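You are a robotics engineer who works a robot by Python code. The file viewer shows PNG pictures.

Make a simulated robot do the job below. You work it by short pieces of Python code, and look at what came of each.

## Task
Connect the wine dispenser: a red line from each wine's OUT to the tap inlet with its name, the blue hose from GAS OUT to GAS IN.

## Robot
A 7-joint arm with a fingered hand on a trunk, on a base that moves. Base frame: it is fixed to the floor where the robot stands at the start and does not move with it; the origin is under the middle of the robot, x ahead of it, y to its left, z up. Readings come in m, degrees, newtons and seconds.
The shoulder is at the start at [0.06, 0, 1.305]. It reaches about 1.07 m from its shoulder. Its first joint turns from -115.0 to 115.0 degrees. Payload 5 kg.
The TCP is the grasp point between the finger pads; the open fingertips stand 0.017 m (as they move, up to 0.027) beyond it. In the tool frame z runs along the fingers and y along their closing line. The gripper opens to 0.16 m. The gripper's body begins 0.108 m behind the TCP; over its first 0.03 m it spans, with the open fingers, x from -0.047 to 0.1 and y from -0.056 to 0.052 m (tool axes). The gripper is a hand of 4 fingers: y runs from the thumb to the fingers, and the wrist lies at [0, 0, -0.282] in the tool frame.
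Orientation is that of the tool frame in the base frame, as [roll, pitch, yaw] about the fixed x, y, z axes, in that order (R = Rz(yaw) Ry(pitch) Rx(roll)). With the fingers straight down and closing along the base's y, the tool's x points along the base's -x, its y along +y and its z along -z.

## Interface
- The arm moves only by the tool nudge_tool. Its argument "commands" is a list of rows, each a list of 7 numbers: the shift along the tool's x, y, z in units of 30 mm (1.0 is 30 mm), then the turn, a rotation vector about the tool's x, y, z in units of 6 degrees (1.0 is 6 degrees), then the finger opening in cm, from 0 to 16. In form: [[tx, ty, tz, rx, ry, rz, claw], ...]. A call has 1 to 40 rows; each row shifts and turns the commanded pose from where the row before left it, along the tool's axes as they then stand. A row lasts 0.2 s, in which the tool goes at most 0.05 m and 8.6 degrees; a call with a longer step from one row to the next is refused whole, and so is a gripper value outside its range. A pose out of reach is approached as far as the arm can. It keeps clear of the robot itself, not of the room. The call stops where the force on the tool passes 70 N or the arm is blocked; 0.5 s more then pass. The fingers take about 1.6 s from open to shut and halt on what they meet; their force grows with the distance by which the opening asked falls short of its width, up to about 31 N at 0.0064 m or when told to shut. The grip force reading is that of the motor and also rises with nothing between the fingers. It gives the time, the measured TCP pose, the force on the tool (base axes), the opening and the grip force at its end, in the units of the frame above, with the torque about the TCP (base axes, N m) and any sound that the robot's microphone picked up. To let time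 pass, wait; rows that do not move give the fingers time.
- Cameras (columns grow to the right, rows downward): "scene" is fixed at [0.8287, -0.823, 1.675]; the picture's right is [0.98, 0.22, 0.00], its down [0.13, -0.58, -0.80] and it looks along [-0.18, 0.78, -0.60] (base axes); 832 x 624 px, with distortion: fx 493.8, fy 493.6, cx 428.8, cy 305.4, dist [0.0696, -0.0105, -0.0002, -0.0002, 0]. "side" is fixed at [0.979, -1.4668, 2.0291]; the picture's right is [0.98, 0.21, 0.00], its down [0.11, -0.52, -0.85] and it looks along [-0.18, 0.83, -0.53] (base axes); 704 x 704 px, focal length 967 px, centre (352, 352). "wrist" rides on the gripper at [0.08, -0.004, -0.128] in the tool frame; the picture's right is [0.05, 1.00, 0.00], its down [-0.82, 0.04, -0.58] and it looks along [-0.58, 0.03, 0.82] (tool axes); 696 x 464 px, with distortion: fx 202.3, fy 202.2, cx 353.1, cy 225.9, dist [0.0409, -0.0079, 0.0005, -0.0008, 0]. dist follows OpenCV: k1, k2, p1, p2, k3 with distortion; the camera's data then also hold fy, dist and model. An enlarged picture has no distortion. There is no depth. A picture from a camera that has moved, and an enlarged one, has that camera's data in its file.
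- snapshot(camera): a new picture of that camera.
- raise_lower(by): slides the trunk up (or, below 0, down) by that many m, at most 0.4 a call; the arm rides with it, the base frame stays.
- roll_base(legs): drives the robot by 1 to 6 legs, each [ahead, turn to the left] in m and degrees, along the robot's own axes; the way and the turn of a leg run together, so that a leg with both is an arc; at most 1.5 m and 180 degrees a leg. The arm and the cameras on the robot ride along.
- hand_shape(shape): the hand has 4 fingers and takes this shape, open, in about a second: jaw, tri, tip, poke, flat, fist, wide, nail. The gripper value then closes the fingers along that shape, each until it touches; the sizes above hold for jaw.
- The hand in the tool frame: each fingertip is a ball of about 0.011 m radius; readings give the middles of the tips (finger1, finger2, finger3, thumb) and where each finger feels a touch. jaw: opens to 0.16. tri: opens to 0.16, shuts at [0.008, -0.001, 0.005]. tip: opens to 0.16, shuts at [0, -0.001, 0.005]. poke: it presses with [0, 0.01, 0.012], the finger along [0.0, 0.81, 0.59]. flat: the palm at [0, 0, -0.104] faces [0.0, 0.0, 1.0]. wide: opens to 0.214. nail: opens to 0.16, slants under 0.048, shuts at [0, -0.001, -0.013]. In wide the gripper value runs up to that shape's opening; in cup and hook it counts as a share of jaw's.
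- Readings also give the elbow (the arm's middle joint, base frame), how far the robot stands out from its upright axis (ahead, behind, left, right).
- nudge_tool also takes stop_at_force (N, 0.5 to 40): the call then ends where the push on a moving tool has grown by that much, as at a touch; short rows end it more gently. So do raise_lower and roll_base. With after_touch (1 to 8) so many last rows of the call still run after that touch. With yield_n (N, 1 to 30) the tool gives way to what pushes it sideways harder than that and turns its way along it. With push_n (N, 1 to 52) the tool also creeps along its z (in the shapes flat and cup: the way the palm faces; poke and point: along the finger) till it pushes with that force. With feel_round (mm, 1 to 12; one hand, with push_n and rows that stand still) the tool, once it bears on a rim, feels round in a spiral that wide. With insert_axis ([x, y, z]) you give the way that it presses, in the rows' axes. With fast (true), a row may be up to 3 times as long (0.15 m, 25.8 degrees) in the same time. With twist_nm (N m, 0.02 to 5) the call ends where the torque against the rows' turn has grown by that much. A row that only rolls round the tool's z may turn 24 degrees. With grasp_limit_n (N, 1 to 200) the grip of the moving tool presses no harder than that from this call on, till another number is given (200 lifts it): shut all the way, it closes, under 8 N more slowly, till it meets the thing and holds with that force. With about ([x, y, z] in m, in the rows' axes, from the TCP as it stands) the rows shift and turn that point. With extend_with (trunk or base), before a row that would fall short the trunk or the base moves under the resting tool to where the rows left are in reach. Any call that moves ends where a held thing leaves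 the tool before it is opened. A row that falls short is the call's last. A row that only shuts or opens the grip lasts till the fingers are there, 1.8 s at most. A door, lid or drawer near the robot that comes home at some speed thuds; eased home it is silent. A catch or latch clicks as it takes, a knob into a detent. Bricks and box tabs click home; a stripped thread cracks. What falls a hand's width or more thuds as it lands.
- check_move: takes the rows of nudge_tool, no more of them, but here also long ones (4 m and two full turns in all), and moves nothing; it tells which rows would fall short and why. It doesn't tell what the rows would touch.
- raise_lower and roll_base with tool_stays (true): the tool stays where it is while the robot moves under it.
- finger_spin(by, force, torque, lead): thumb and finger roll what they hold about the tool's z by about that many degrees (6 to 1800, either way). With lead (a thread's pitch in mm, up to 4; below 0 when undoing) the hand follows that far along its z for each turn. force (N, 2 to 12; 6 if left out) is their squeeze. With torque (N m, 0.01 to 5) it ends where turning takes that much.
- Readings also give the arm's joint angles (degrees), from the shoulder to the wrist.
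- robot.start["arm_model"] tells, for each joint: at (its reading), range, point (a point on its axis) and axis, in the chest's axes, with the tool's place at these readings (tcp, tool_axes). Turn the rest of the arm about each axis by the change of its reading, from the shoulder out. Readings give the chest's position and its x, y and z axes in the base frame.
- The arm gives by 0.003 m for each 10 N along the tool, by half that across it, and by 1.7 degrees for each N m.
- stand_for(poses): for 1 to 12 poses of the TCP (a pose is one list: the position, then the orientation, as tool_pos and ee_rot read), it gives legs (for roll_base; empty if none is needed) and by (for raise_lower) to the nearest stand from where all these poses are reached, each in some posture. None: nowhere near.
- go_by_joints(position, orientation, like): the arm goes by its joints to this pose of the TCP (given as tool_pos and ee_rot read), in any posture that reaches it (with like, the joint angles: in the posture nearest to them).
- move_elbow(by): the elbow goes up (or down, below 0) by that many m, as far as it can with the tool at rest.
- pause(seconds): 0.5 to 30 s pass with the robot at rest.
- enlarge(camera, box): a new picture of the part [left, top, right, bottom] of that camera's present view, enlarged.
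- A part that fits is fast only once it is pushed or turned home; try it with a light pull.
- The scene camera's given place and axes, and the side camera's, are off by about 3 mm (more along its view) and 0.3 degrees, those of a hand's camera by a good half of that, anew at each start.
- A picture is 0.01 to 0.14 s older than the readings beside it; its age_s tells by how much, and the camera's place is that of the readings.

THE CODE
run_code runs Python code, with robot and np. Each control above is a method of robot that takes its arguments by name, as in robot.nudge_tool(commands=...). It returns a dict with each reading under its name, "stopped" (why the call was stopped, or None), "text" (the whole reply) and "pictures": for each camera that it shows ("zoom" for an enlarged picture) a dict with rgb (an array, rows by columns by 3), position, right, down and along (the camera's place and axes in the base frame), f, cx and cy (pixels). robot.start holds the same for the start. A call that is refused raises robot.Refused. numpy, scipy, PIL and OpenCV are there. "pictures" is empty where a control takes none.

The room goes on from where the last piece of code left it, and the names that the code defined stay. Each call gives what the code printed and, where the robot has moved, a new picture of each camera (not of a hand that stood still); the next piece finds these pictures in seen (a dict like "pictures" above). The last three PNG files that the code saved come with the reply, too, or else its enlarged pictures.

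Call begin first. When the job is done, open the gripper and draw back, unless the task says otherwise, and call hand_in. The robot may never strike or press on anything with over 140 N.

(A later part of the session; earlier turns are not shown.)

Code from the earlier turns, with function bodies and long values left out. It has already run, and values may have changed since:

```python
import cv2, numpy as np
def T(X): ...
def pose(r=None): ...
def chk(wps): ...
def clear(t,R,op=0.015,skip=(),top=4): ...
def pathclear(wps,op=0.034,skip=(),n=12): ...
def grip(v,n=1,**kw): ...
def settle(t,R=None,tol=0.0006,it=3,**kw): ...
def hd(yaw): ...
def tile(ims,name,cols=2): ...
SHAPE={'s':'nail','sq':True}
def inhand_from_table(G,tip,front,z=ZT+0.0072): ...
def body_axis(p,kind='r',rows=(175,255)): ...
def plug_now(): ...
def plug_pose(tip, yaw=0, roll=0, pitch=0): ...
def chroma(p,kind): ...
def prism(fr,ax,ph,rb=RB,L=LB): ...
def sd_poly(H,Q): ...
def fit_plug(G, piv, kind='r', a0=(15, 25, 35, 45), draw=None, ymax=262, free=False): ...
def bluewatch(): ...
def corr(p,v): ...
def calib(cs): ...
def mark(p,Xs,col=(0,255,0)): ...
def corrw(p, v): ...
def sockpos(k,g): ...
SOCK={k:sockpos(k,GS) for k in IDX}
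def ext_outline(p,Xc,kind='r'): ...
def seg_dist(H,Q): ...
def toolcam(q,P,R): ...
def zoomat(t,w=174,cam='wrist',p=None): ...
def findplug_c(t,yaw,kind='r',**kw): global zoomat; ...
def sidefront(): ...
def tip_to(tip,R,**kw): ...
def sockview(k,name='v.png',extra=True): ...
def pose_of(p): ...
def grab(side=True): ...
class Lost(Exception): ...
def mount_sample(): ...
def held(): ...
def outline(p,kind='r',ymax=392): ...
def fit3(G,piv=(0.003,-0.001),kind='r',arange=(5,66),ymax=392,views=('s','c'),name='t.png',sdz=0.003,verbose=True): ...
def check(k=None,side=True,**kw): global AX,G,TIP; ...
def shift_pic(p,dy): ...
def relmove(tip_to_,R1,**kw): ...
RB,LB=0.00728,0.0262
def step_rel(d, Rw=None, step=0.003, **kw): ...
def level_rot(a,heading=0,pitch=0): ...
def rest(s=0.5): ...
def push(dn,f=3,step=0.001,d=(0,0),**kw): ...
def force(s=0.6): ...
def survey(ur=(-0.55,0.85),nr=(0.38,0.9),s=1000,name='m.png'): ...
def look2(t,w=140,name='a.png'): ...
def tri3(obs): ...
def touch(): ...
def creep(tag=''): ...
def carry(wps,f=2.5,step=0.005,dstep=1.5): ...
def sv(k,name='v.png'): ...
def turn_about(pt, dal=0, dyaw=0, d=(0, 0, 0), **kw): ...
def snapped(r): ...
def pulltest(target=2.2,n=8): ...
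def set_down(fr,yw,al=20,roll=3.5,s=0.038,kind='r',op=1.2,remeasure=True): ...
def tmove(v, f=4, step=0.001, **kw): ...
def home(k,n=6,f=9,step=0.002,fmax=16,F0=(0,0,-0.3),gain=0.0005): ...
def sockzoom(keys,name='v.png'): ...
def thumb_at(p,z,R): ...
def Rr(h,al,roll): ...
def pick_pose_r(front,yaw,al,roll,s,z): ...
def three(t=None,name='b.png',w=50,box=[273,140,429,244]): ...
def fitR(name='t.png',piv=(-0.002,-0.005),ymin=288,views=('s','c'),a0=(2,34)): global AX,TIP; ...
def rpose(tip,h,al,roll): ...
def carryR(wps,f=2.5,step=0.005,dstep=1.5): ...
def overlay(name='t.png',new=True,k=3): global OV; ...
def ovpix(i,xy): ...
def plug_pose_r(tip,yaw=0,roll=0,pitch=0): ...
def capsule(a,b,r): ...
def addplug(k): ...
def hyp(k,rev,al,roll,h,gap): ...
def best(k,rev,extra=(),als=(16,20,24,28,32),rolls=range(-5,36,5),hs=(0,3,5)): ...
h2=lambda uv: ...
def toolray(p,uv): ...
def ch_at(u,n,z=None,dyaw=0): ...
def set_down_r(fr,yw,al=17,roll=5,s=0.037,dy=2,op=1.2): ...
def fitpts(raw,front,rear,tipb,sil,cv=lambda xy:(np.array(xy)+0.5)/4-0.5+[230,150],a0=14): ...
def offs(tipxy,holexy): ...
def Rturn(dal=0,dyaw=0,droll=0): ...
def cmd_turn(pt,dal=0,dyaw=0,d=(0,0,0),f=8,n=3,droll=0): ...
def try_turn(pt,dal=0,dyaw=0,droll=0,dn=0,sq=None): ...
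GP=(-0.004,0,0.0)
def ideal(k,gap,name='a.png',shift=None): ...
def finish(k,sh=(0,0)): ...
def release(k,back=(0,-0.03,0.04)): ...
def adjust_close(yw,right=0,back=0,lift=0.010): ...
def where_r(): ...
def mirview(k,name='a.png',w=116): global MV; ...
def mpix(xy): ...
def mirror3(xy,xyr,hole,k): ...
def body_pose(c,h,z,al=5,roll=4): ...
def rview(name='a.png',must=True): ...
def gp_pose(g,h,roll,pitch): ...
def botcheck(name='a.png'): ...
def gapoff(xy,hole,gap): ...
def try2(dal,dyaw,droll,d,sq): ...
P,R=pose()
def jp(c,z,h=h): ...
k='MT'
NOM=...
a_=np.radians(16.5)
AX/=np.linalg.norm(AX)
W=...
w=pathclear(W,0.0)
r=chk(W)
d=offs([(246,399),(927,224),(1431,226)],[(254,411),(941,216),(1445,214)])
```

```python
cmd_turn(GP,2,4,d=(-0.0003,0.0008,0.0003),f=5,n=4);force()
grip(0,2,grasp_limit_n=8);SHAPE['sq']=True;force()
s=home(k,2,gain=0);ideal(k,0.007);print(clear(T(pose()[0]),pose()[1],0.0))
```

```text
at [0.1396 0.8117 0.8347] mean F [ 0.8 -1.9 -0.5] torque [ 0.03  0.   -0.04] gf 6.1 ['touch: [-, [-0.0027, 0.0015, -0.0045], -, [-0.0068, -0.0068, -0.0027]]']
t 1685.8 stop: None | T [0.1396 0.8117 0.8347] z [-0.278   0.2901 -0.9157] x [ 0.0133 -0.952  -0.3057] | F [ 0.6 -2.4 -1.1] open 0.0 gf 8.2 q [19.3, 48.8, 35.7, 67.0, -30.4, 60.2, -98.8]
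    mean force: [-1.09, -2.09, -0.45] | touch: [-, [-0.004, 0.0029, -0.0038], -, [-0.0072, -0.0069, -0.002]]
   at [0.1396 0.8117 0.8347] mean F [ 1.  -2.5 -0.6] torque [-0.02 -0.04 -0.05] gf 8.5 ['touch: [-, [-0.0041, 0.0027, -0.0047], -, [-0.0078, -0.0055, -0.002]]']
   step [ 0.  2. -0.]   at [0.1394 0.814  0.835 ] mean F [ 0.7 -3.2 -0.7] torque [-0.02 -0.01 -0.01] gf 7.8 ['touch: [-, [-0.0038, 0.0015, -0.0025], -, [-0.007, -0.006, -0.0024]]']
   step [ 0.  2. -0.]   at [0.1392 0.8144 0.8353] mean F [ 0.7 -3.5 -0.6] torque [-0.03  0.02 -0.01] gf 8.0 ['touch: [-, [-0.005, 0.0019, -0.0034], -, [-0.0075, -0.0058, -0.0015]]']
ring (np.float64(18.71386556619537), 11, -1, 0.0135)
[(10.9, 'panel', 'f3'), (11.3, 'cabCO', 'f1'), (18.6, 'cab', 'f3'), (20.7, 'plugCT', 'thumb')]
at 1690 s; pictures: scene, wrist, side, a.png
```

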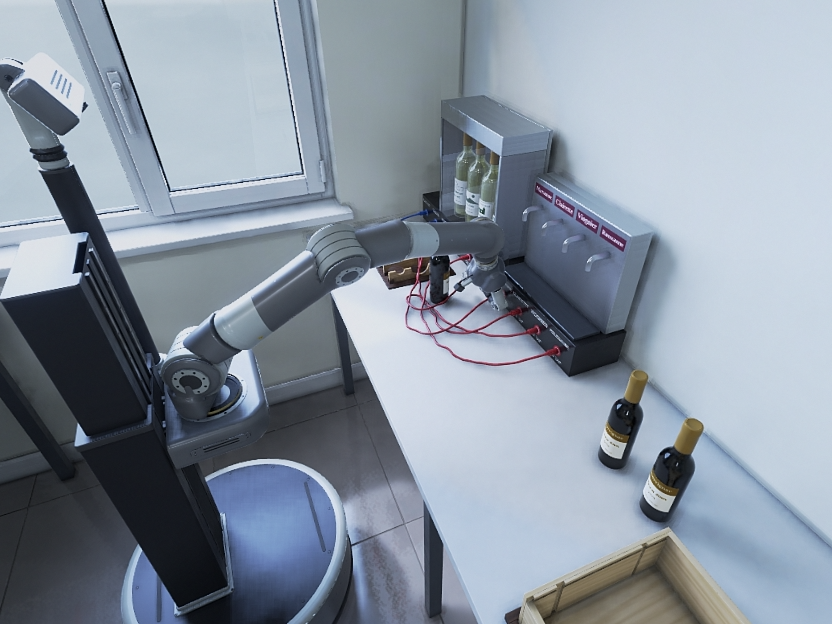

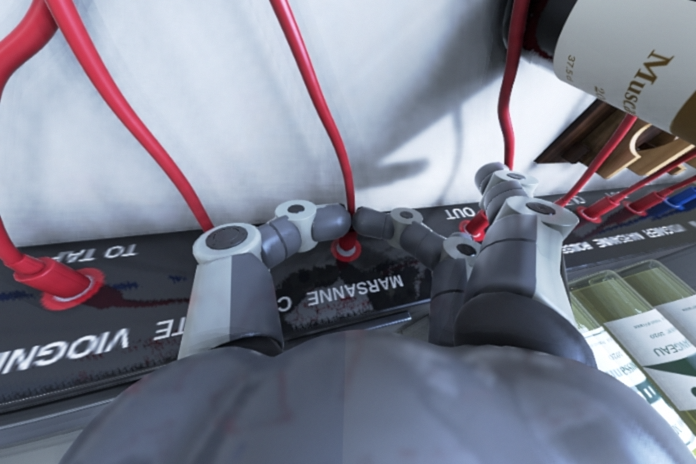

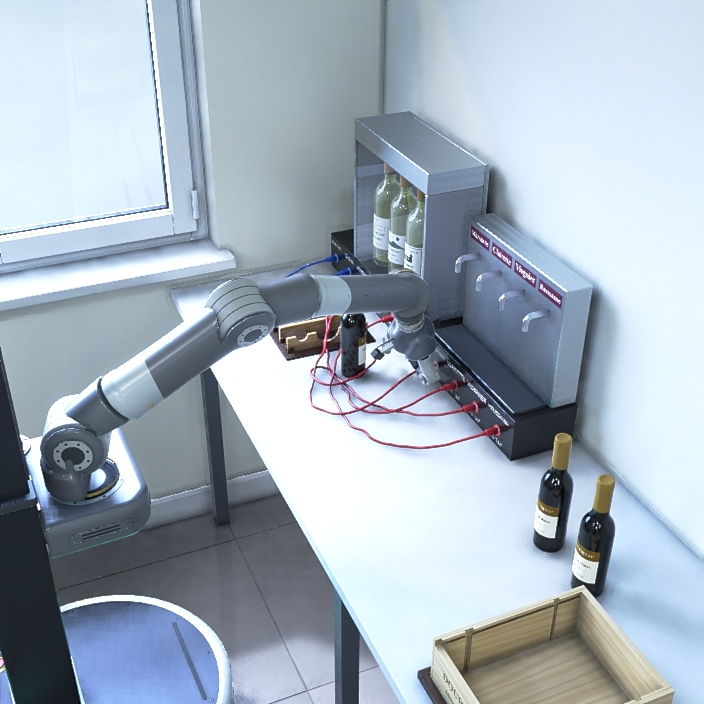

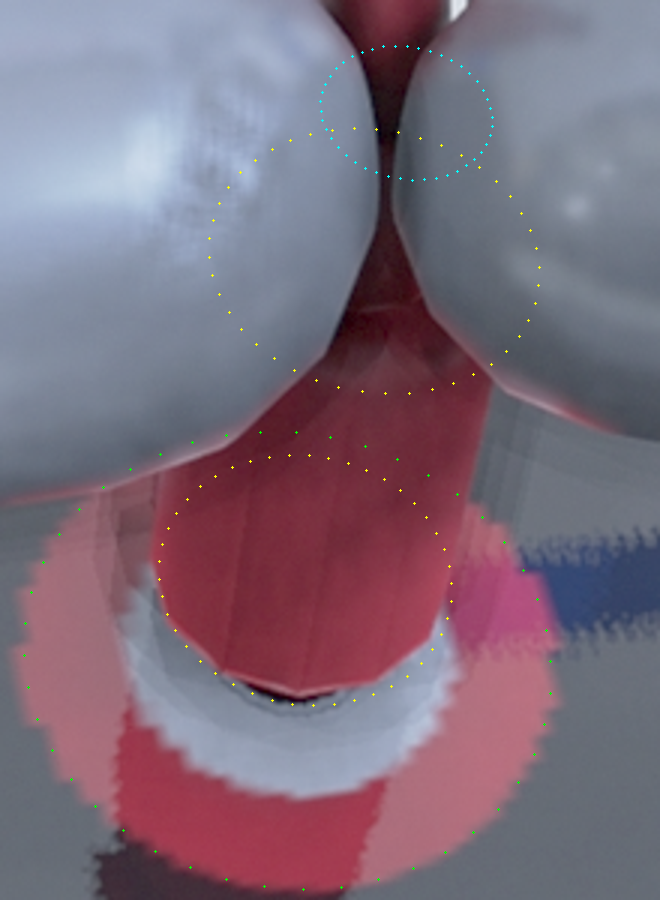

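```python
import inspect
force();tmove([-0.0007,0,0.0003],4);force()
s=home(k,4,gain=0);print(s)
sv(k);ideal(k,0.001)
```

```text
at [0.1393 0.8145 0.8353] mean F [ 0.9 -3.6 -0.8] torque [-0.01  0.02 -0.05] gf 8.6 ['touch: [-, [-0.0054, 0.0026, -0.0037], -, [-0.0067, -0.0059, -0.0015]]']
   at [0.1382 0.8151 0.8353] mean F [ 1.  -0.9 -1. ] torque [-0.02  0.01 -0.06] gf 3.5 ['touch: [-, [-0.0023, 0.002, -0.0046], -, [-0.0057, -0.0061, -0.0018]]']
   step [ 0.  2. -0.]   at [0.1389 0.8152 0.8349] mean F [ 1.3 -5.3 -0.6] torque [-0.02  0.02 -0.02] gf 8.2 ['touch: [-, [-0.0042, 0.0018, -0.0047], -, [-0.0065, -0.0059, -0.0008]]']
   step [ 0.  2. -0.]   at [0.1387 0.8182 0.8357] mean F [ 0.7 -4.9 -0.7] torque [ 0.01  0.   -0.02] gf 7.9 ['touch: [-, [-0.0024, 0.0021, -0.0049], -, [-0.0044, -0.006, -0.0016]]']
   step [ 0.  2. -0.]   at [0.1376 0.819  0.8344] mean F [  1.2 -10.4  -0. ] torque [ 0.01  0.   -0.07] gf 7.9 ['touch: [-, [-0.0021, 0.002, -0.0039], -, [-0.0065, -0.0071, -0.0025]]']
   step [0. 2. 0.]   at [0.1376 0.8192 0.8343] mean F [  2.  -13.3  -0.8] torque [ 0.02 -0.   -0.13] gf 8.5 ['touch: [-, [-0.0024, 0.0018, -0.0038], -, [-0.006, -0.0063, -0.0029]]']
False
ring (np.float64(16.600398645969893), 16, 9, 0.0135)
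at 1699 s; pictures: scene, wrist, side, v.png, a.png
```

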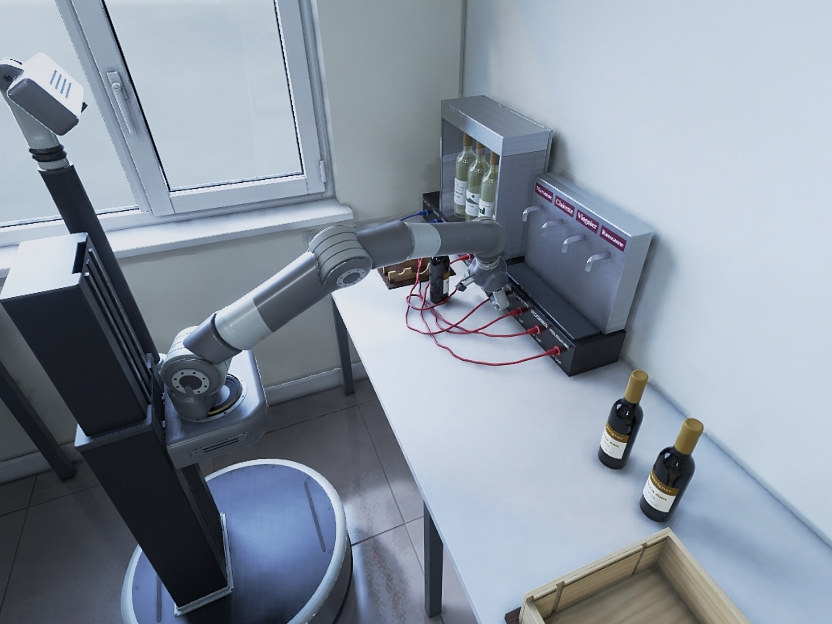

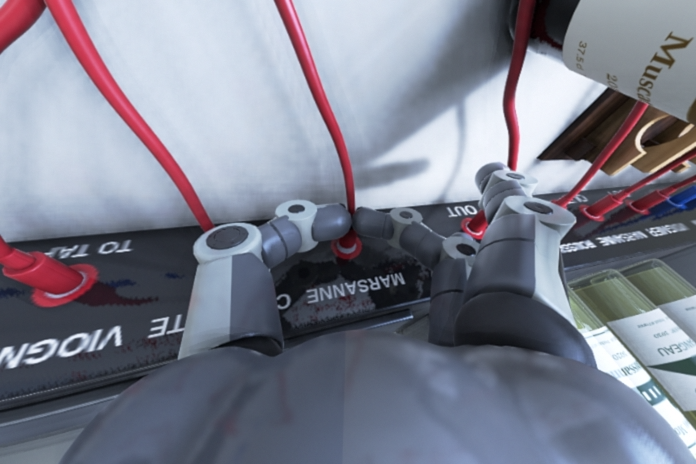

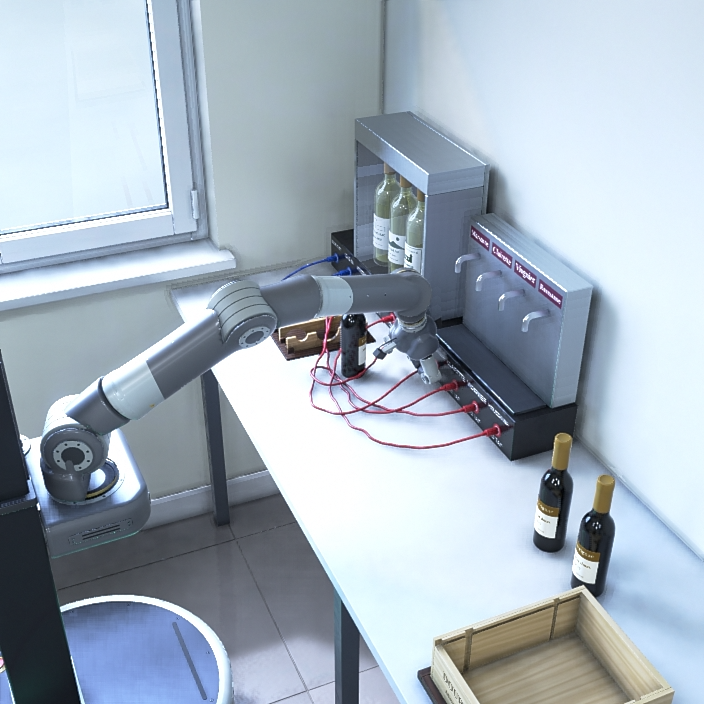

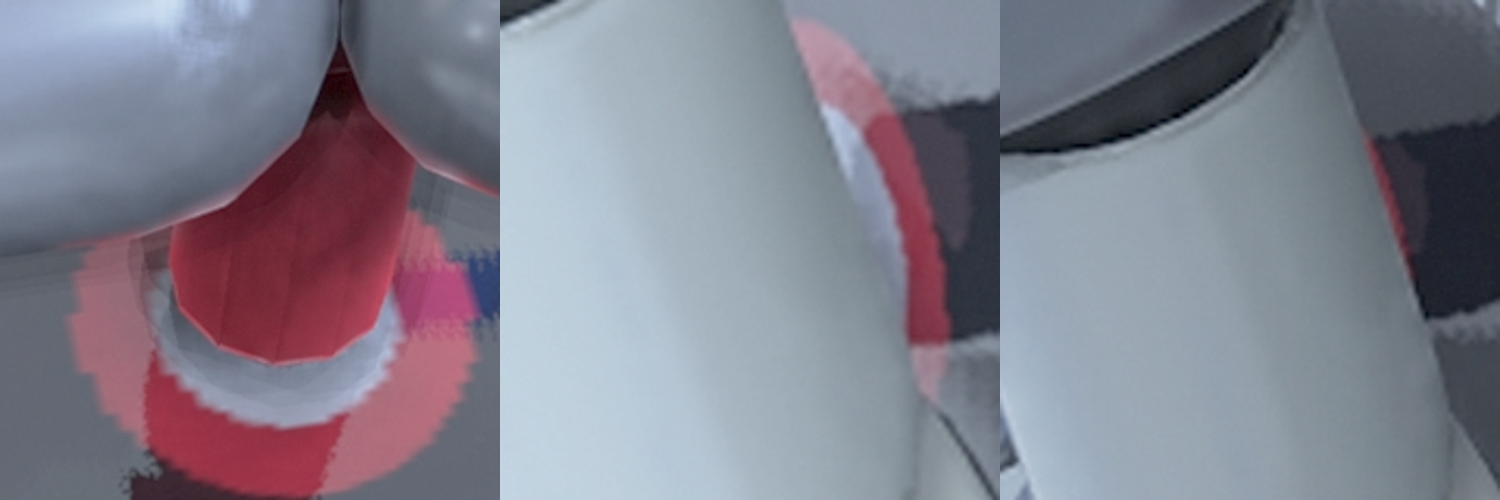

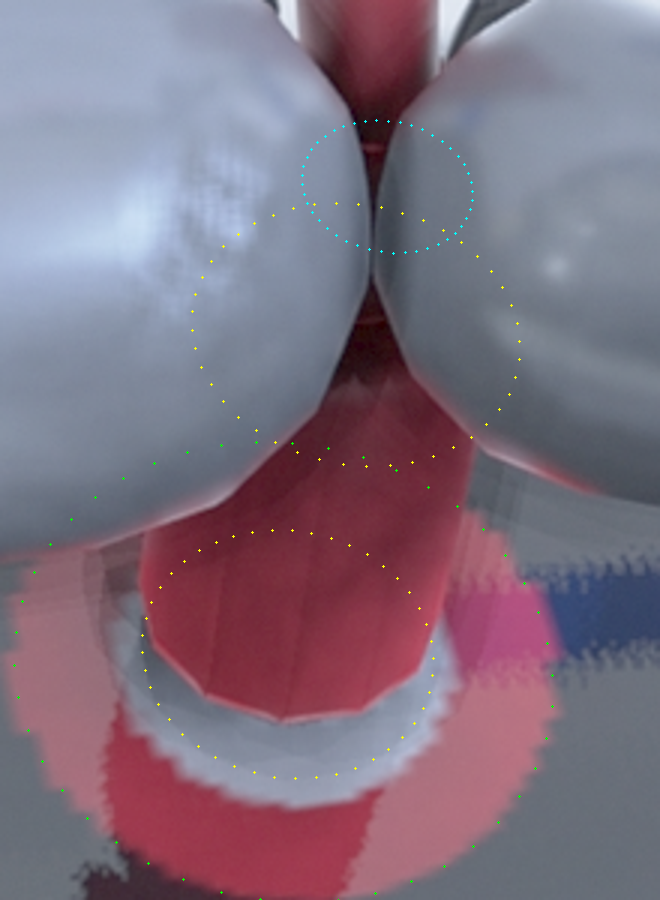

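```python
tmove([0,-0.003,0],20);force()
ideal(k,0.004)
P,R=pose();print(hd(R) if 'hd' in globals() else '', clear(T(P),R,0.004))
```

```text
at [0.1376 0.8191 0.8347] mean F [ 1.  -4.1  0.2] torque [-0.01  0.01 -0.04] gf 8.6 ['touch: [-, [-0.003, 0.0029, -0.004], -, [-0.0056, -0.0066, -0.0023]]']
ring (np.float64(16.657636182505705), 6, 2, 0.014)
Traceback (most recent call last):
  File "code304", line 3, in <module>
    P,R=pose();print(hd(R) if 'hd' in globals() else '', clear(T(P),R,0.004))
                     ~~^^^
  File "code28", line 2, in hd
    def hd(yaw): a=np.radians(yaw);return np.array([-np.sin(a),np.cos(a),0])
                                          ~~~~~~~~^^^^^^^^^^^^^^^^^^^^^^^^^^
ValueError: setting an array element with a sequence. The requested array has an inhomogeneous shape after 1 dimensions. The detected shape was (3,) + inhomogeneous part.
at 1701 s; pictures: scene, wrist, side, a.png
```

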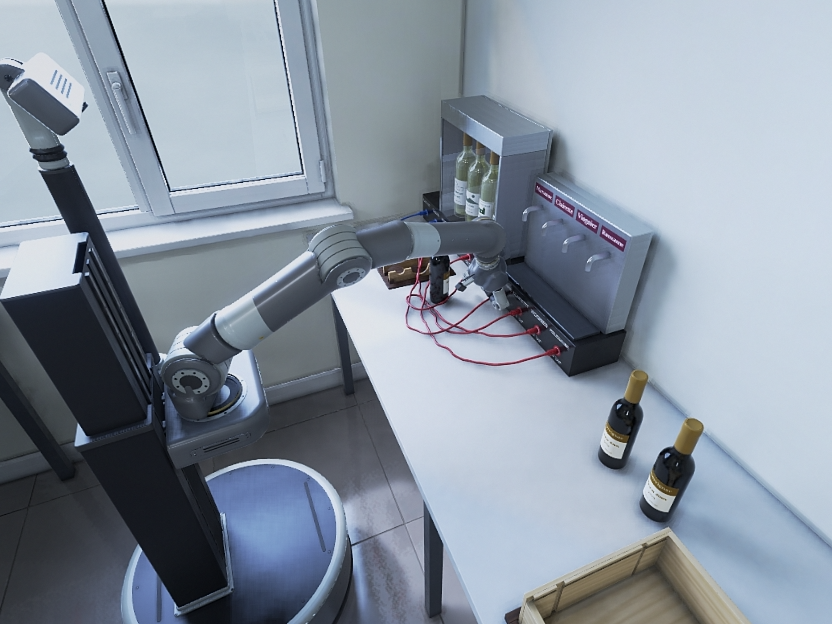

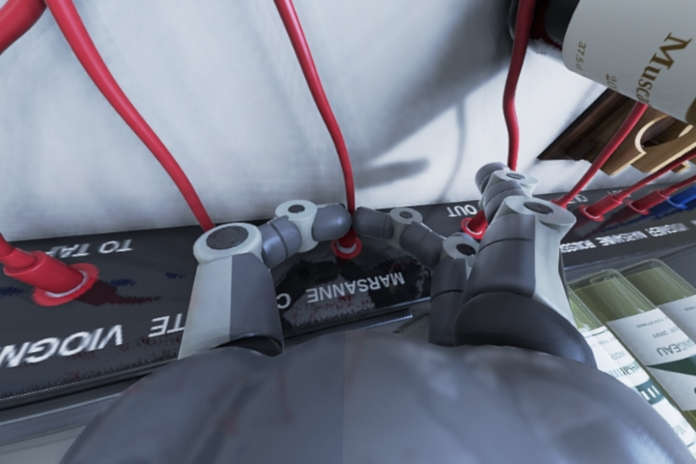

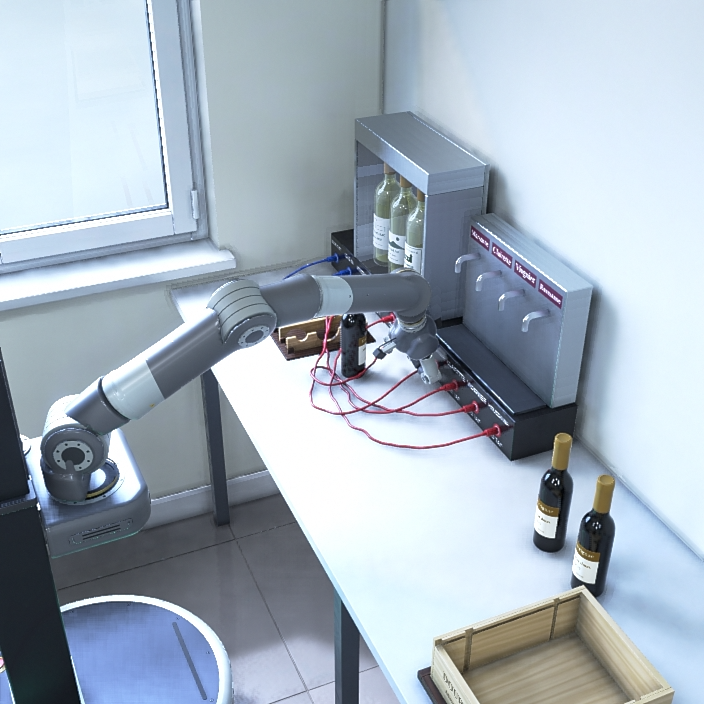

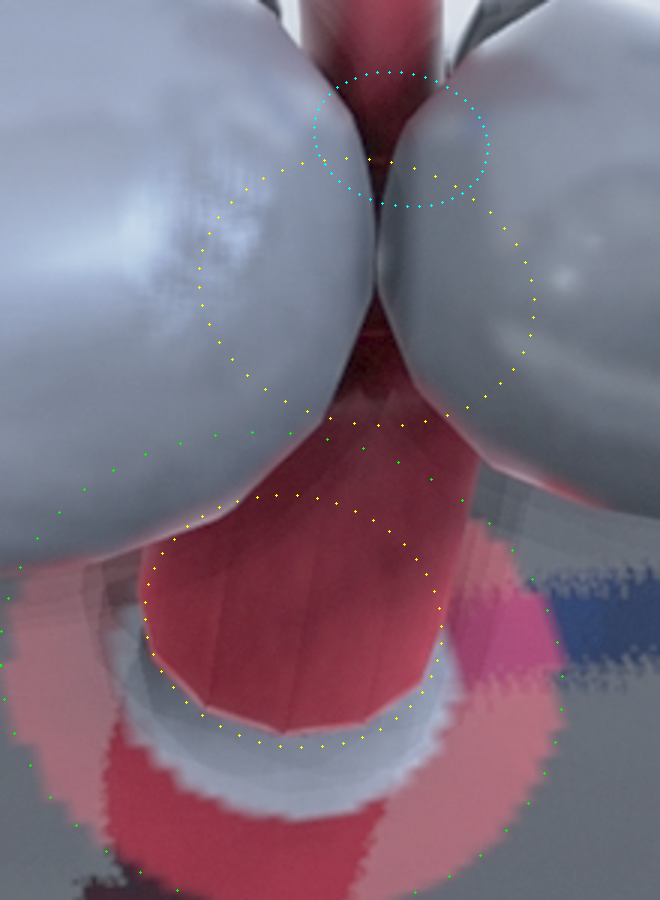

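```python
tmove([-0.001,0,0.0012],6,step=0.0006);force()
ideal(k,0.0045)
```

```text
at [0.1383 0.8195 0.8356] mean F [ 2.  -3.6 -1.3] torque [-0.02  0.01 -0.07] gf 7.7 ['touch: [-, [-0.0024, 0.002, -0.0051], -, [-0.0057, -0.007, -0.0012]]']
ring (np.float64(16.363178451323737), 12, 1, 0.014)
at 1702 s; pictures: scene, wrist, side, a.png
```

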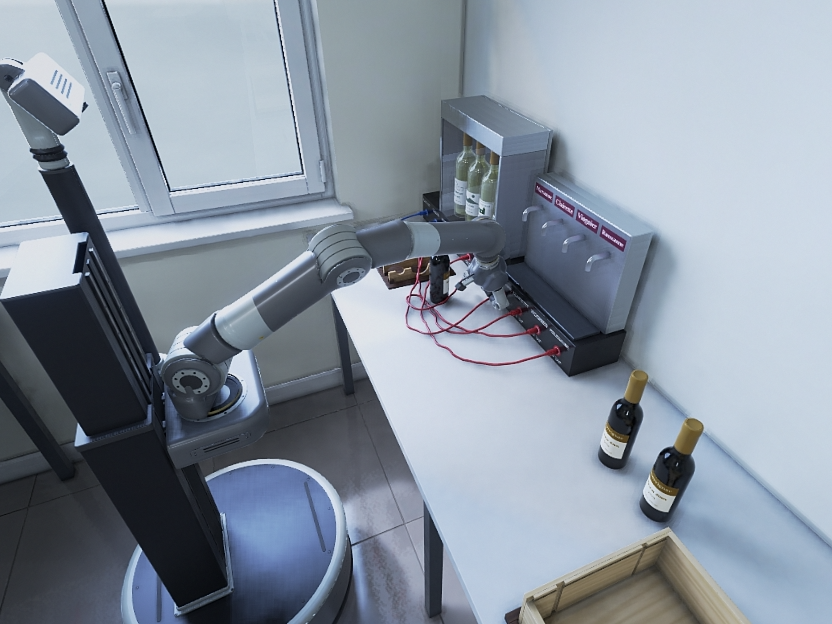

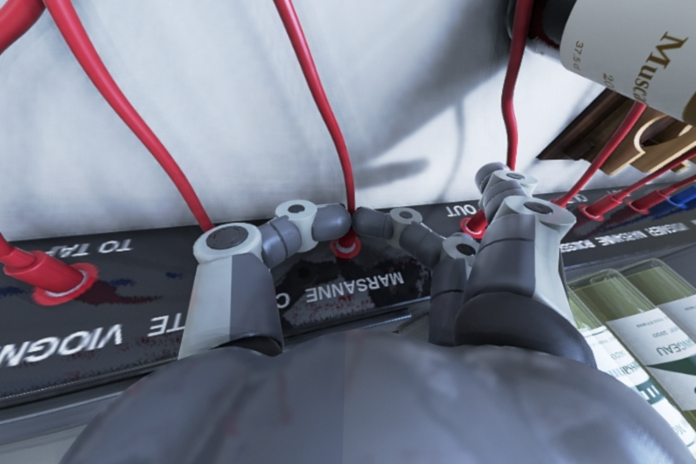

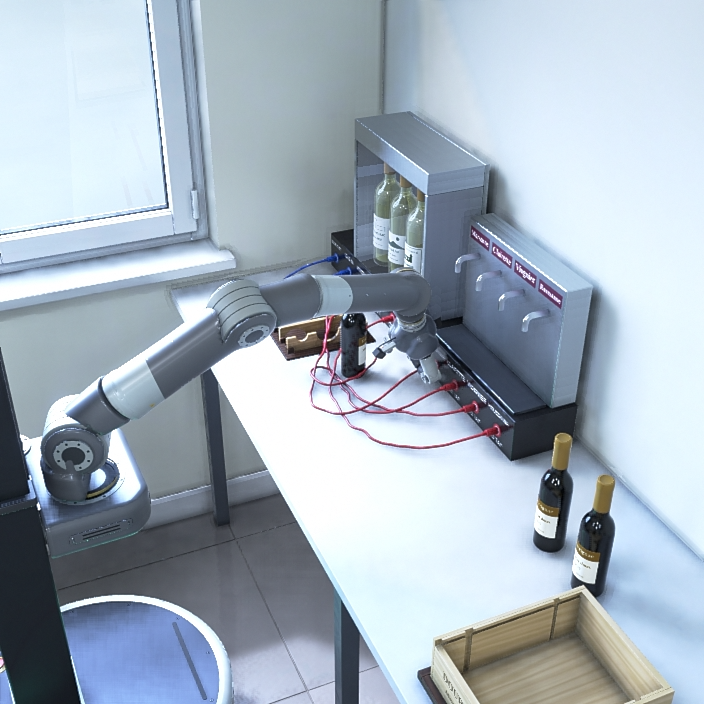

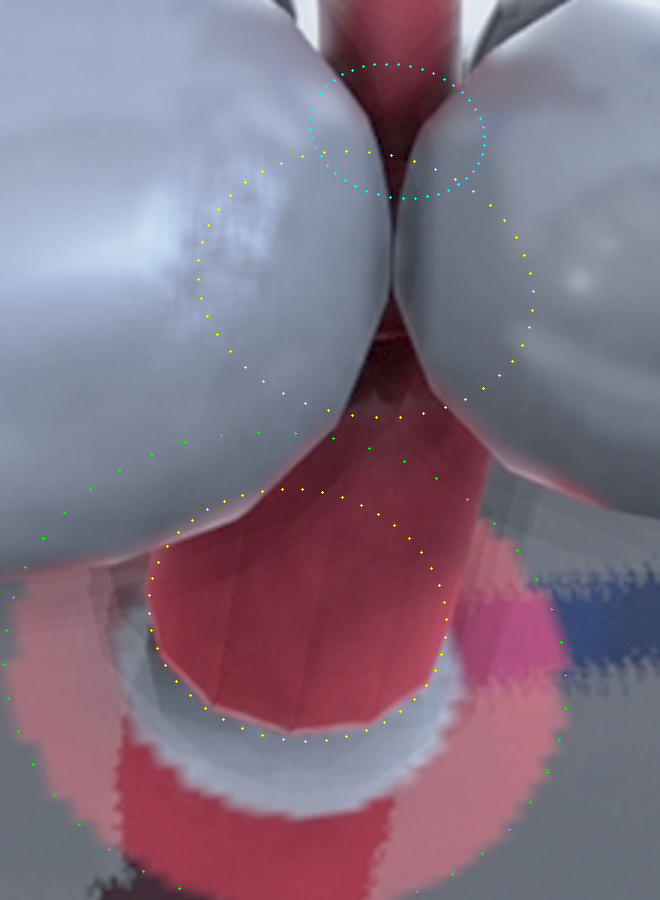

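```python
print(RB,LB)
ideal('VT',0.0007,'b.png')
```

```text
0.00728 0.0262
ring (np.float64(21.777993802993254), 21, 5, 0.014)
at 1702 s; pictures: b.png
```

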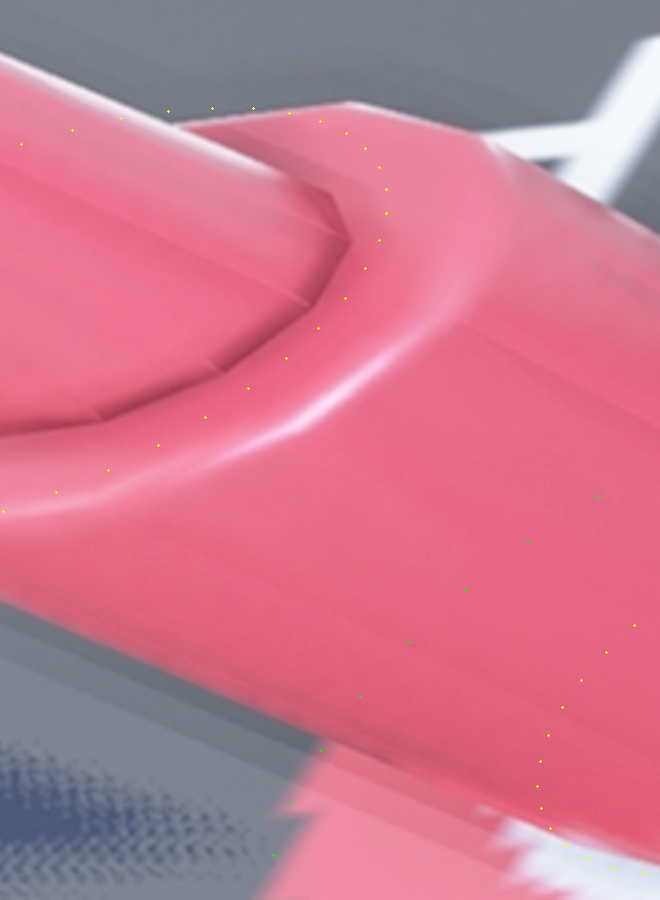

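```python
s=home(k,3,gain=0,step=0.0015);print(s)
ideal(k,0.001 if s else 0.004)
```

```text
step [ 0.   1.5 -0. ]   at [0.1381 0.8195 0.8357] mean F [ 2.4 -5.7 -1.4] torque [-0.04 -0.01 -0.07] gf 8.2 ['touch: [-, [-0.0024, 0.0022, -0.0041], -, [-0.0062, -0.0069, -0.0013]]']
   step [ 0.   1.5 -0. ]   at [0.1384 0.8199 0.8354] mean F [  2.1 -12.3  -1.1] torque [-0.04  0.03 -0.13] gf 7.8 ['touch: [-, [-0.0028, 0.0019, -0.0038], -, [-0.0065, -0.0069, -0.0006]]']
   step [ 0.   1.5 -0. ]   at [0.1383 0.8217 0.8351] mean F [ 2.5 -8.9 -1.8] torque [-0.08  0.02 -0.11] gf 7.9 ['touch: [-, [-0.0012, 0.0023, -0.0036], -, [-0.0058, -0.0067, -0.001]]']
False
ring (np.float64(15.964586350745126), 7, 9, 0.014)
at 1707 s; pictures: scene, wrist, side, a.png
```

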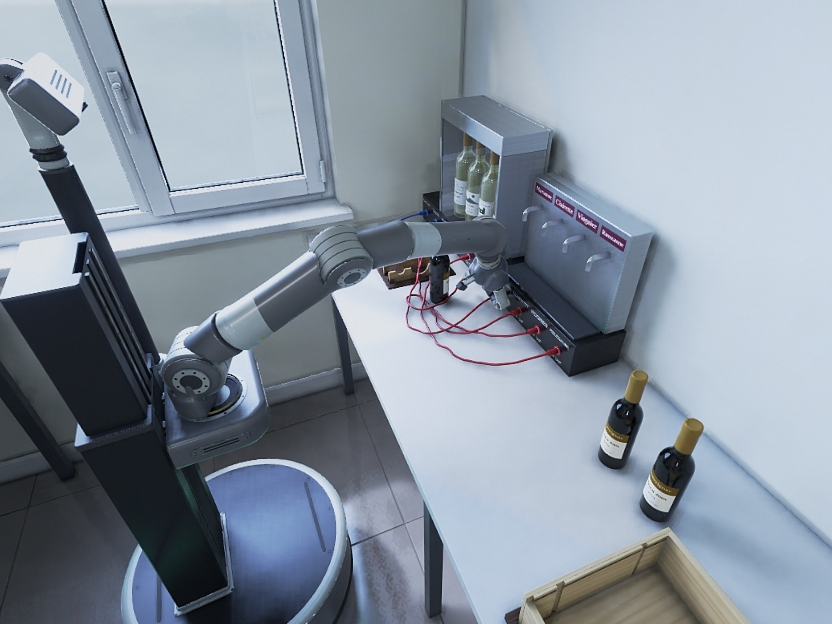

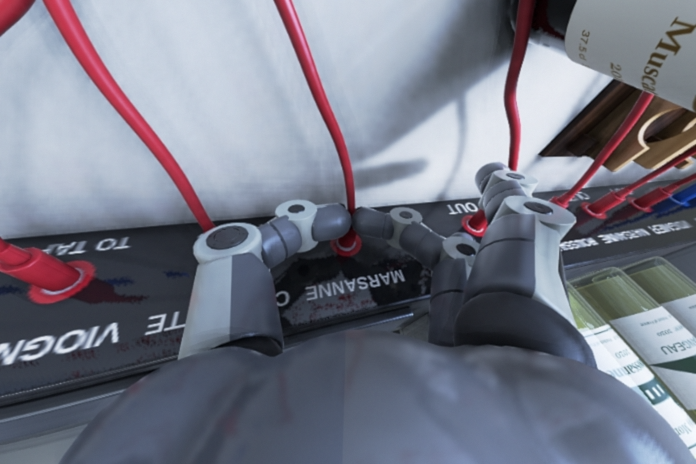

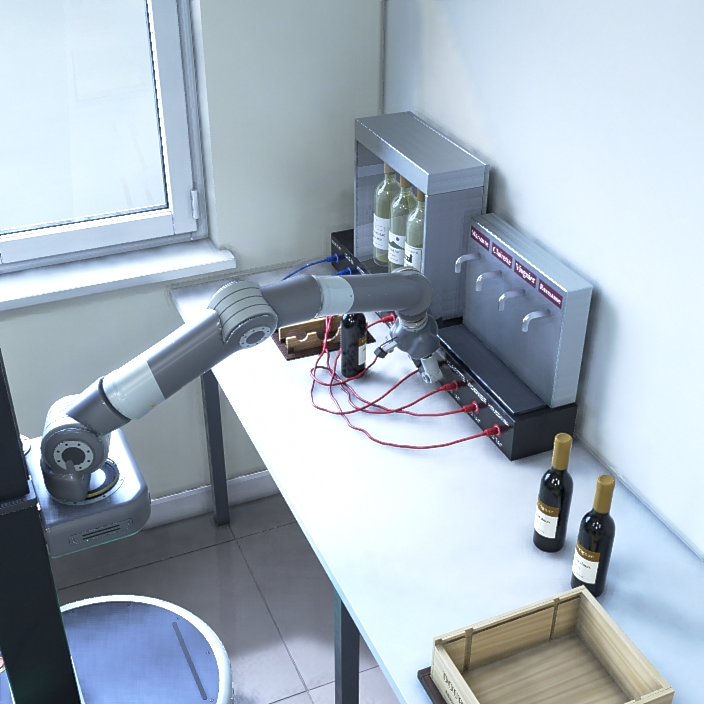

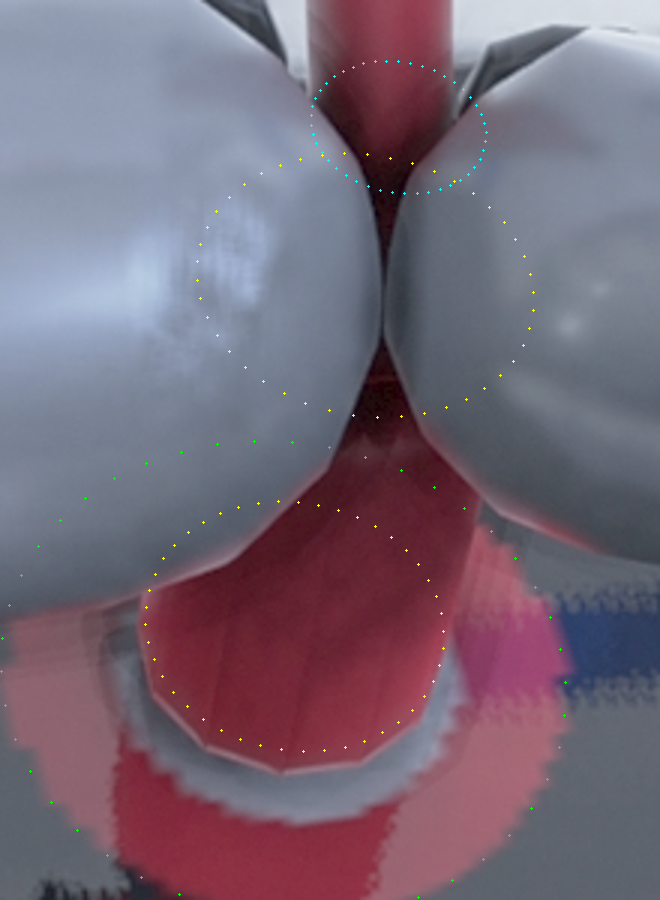

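```python
s=home(k,3,gain=0,step=0.0015);print(s)
ideal(k,0.0005 if s else 0.002)
```

```text
step [ 0.   1.5 -0. ]   at [0.1388 0.8243 0.8357] mean F [  2.9 -10.2  -1.3] torque [-0.    0.03 -0.14] gf 8.3 ['touch: [-, [-0.0022, 0.0022, -0.0054], -, [-0.0058, -0.0065, -0.0004]]']
SNAP
True
ring (np.float64(15.115356618472811), 15, 13, 0.0135)
at 1709 s; pictures: scene, wrist, side, a.png
```

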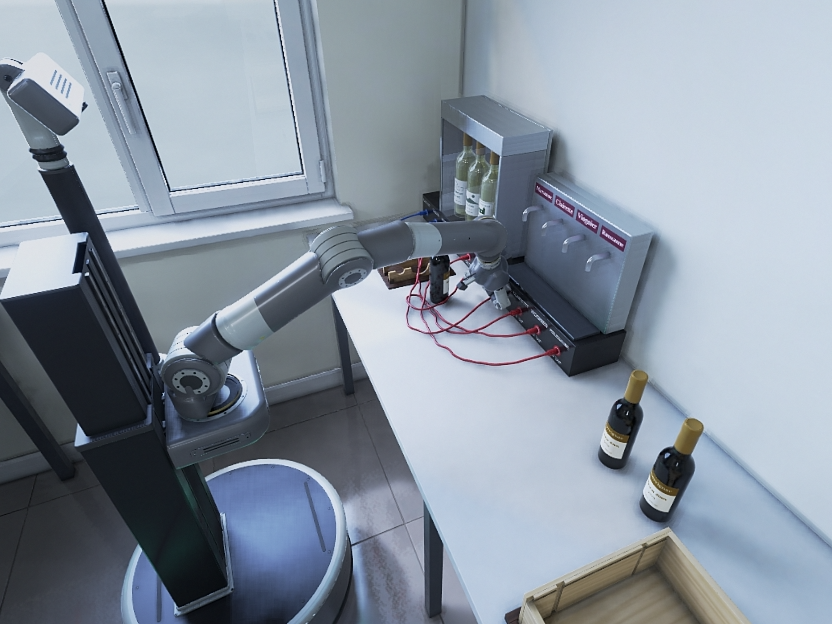

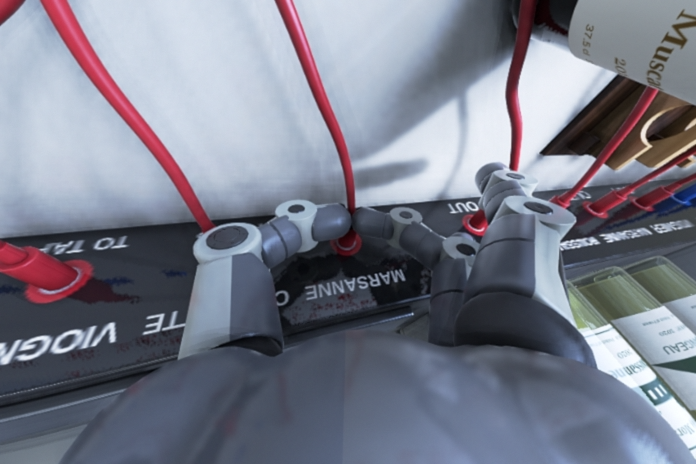

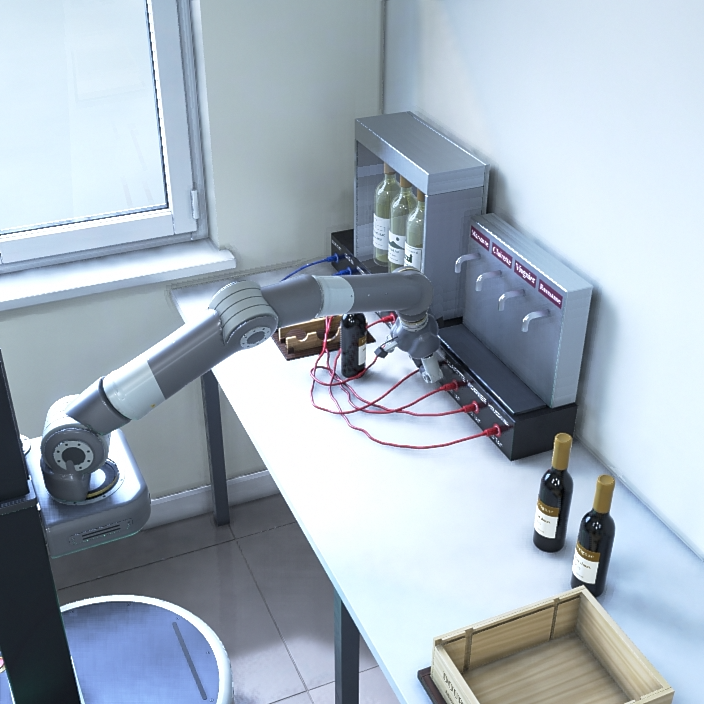

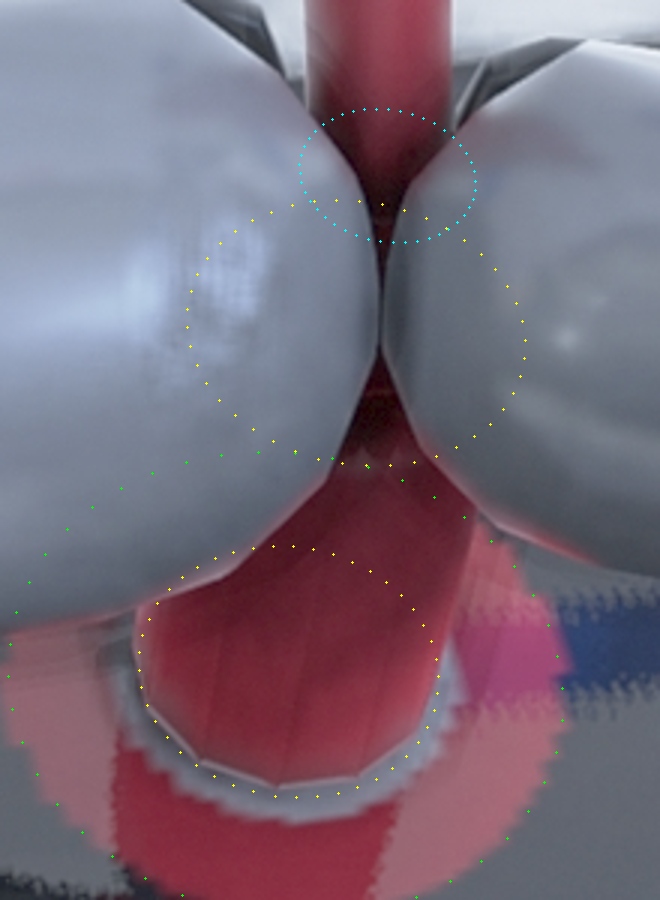

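```python
tmove([0.0004,0.001,0],5);force();ideal(k,0.0002,'b.png')
tmove([0,0.001,0],5);force();ideal(k,0.0002)
```

```text
at [0.1387 0.8244 0.8356] mean F [  4.  -13.1   0.2] torque [-0.03  0.03 -0.18] gf 7.6 ['touch: [-, [-0.0021, 0.0019, -0.0037], -, [-0.0062, -0.0079, -0.0015]]']
ring (np.float64(15.15933533427633), 15, 13, 0.0135)
t 1711.1 stop: stopped in row 1: the force on the tool changed by as much as was asked; the commanded pose now lies on the row's line, as far along as the tool got | T [0.1388 0.8243 0.8356] z [-0.277   0.2879 -0.9167] x [ 0.01   -0.9531 -0.3024] | F [ 1.2 -3.1  0.5] open 0.0 gf 7.5 q [17.8, 50.7, 34.9, 62.9, -31.1, 62.8, -99.8]
    touch: [-, [-0.0028, 0.0022, -0.0038], -, [-0.0062, -0.0069, -0.0007]] | stopped in row 1: the force on the tool changed by as much as was asked; the commanded pose now lies on the row's line, as far along as the tool got
   at [0.1387 0.8242 0.8356] mean F [ 2.2 -3.6  0.5] torque [-0.04  0.   -0.07] gf 7.8 ['touch: [-, [-0.002, 0.0017, -0.0043], -, [-0.0063, -0.0066, -0.0006]]']
ring (np.float64(14.91135590711765), 14, 13, 0.0135)
at 1712 s; pictures: scene, wrist, side, b.png, a.png
```

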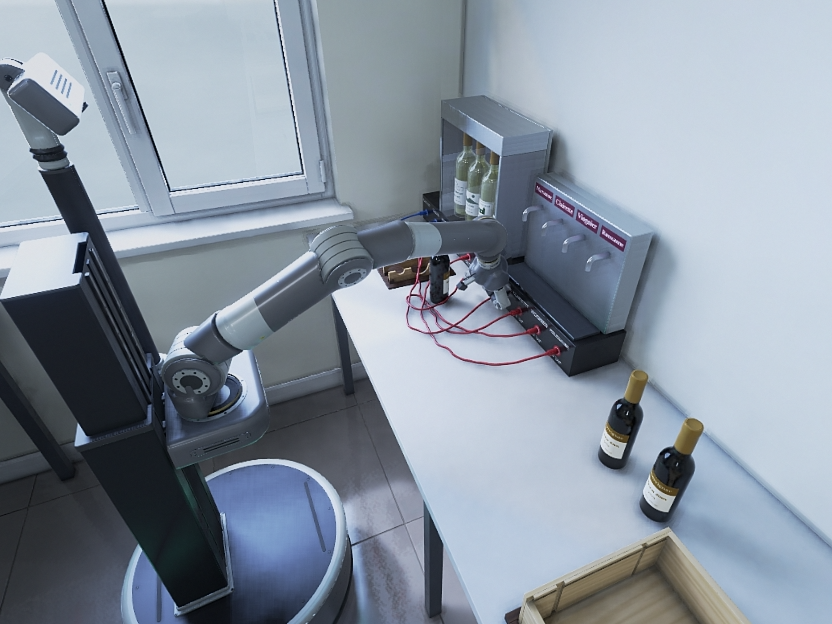

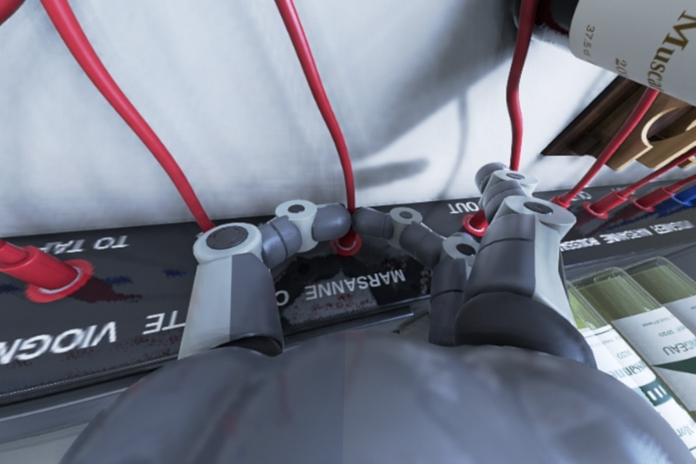

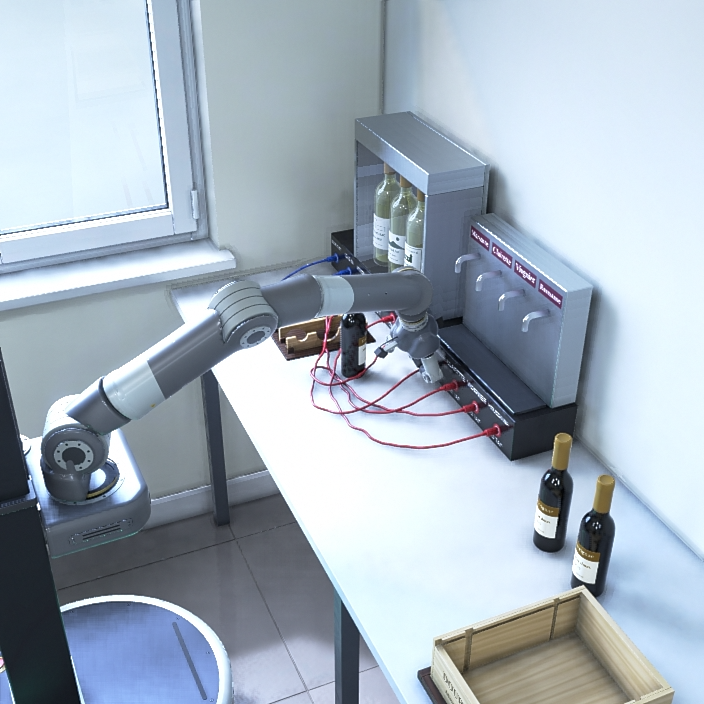

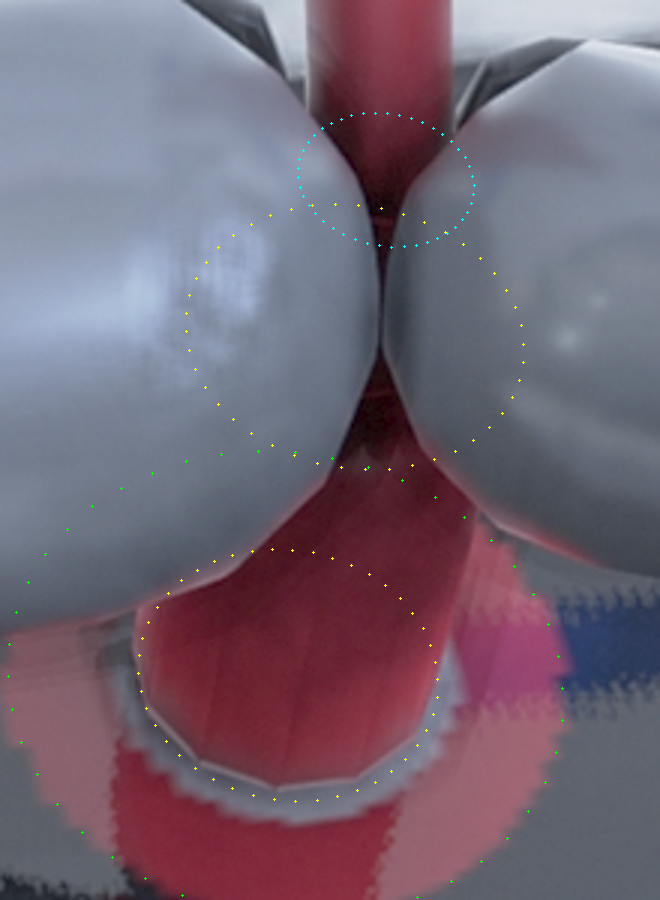

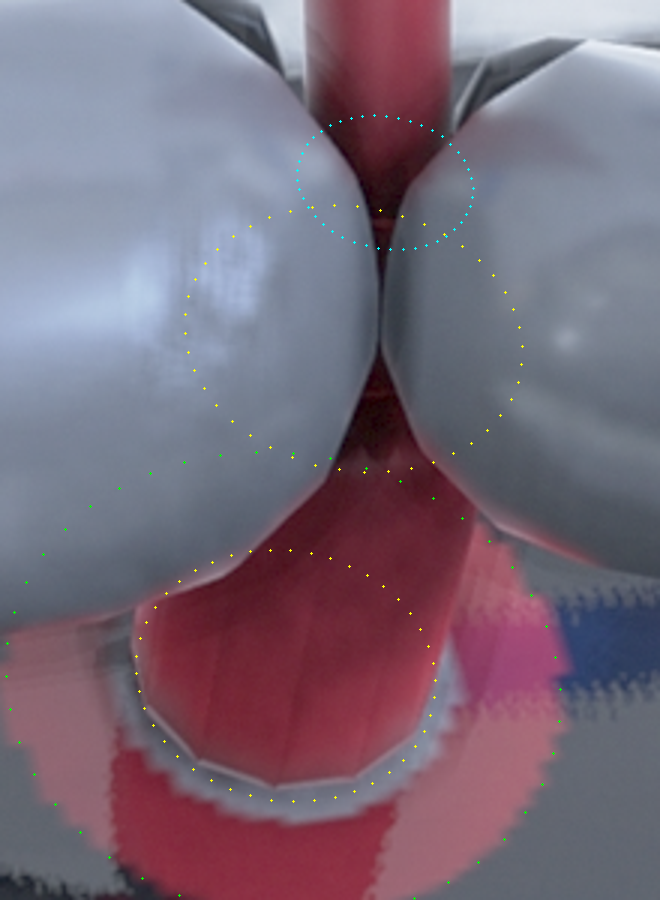

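```python
tmove([0.0009,0,0],8);force()
for i in range(3):
    tmove([0,0.0012,0],9);F=force()
    if -F[1]>12: break
ideal(k,0.0002);sv(k)
```

```text
at [0.1389 0.8242 0.8356] mean F [ 1.3 -1.   0.1] torque [-0.02  0.01 -0.06] gf 8.2 ['touch: [-, [-0.002, 0.0016, -0.0035], -, [-0.0052, -0.007, -0.0005]]']
   at [0.1389 0.8242 0.8358] mean F [ 2.4 -7.1 -1.4] torque [-0.04  0.03 -0.1 ] gf 7.4 ['touch: [-, [-0.0022, 0.0017, -0.0034], -, [-0.0062, -0.0072, -0.0015]]']
   at [0.1392 0.8244 0.8357] mean F [  1.3 -12.2  -0.1] torque [-0.03  0.03 -0.07] gf 7.6 ['touch: [-, [-0.0033, 0.0027, -0.0039], -, [-0.0053, -0.007, -0.0013]]']
ring (np.float64(15.197324166893686), 19, 9, 0.0135)
at 1715 s; pictures: scene, wrist, side, a.png, v.png
```

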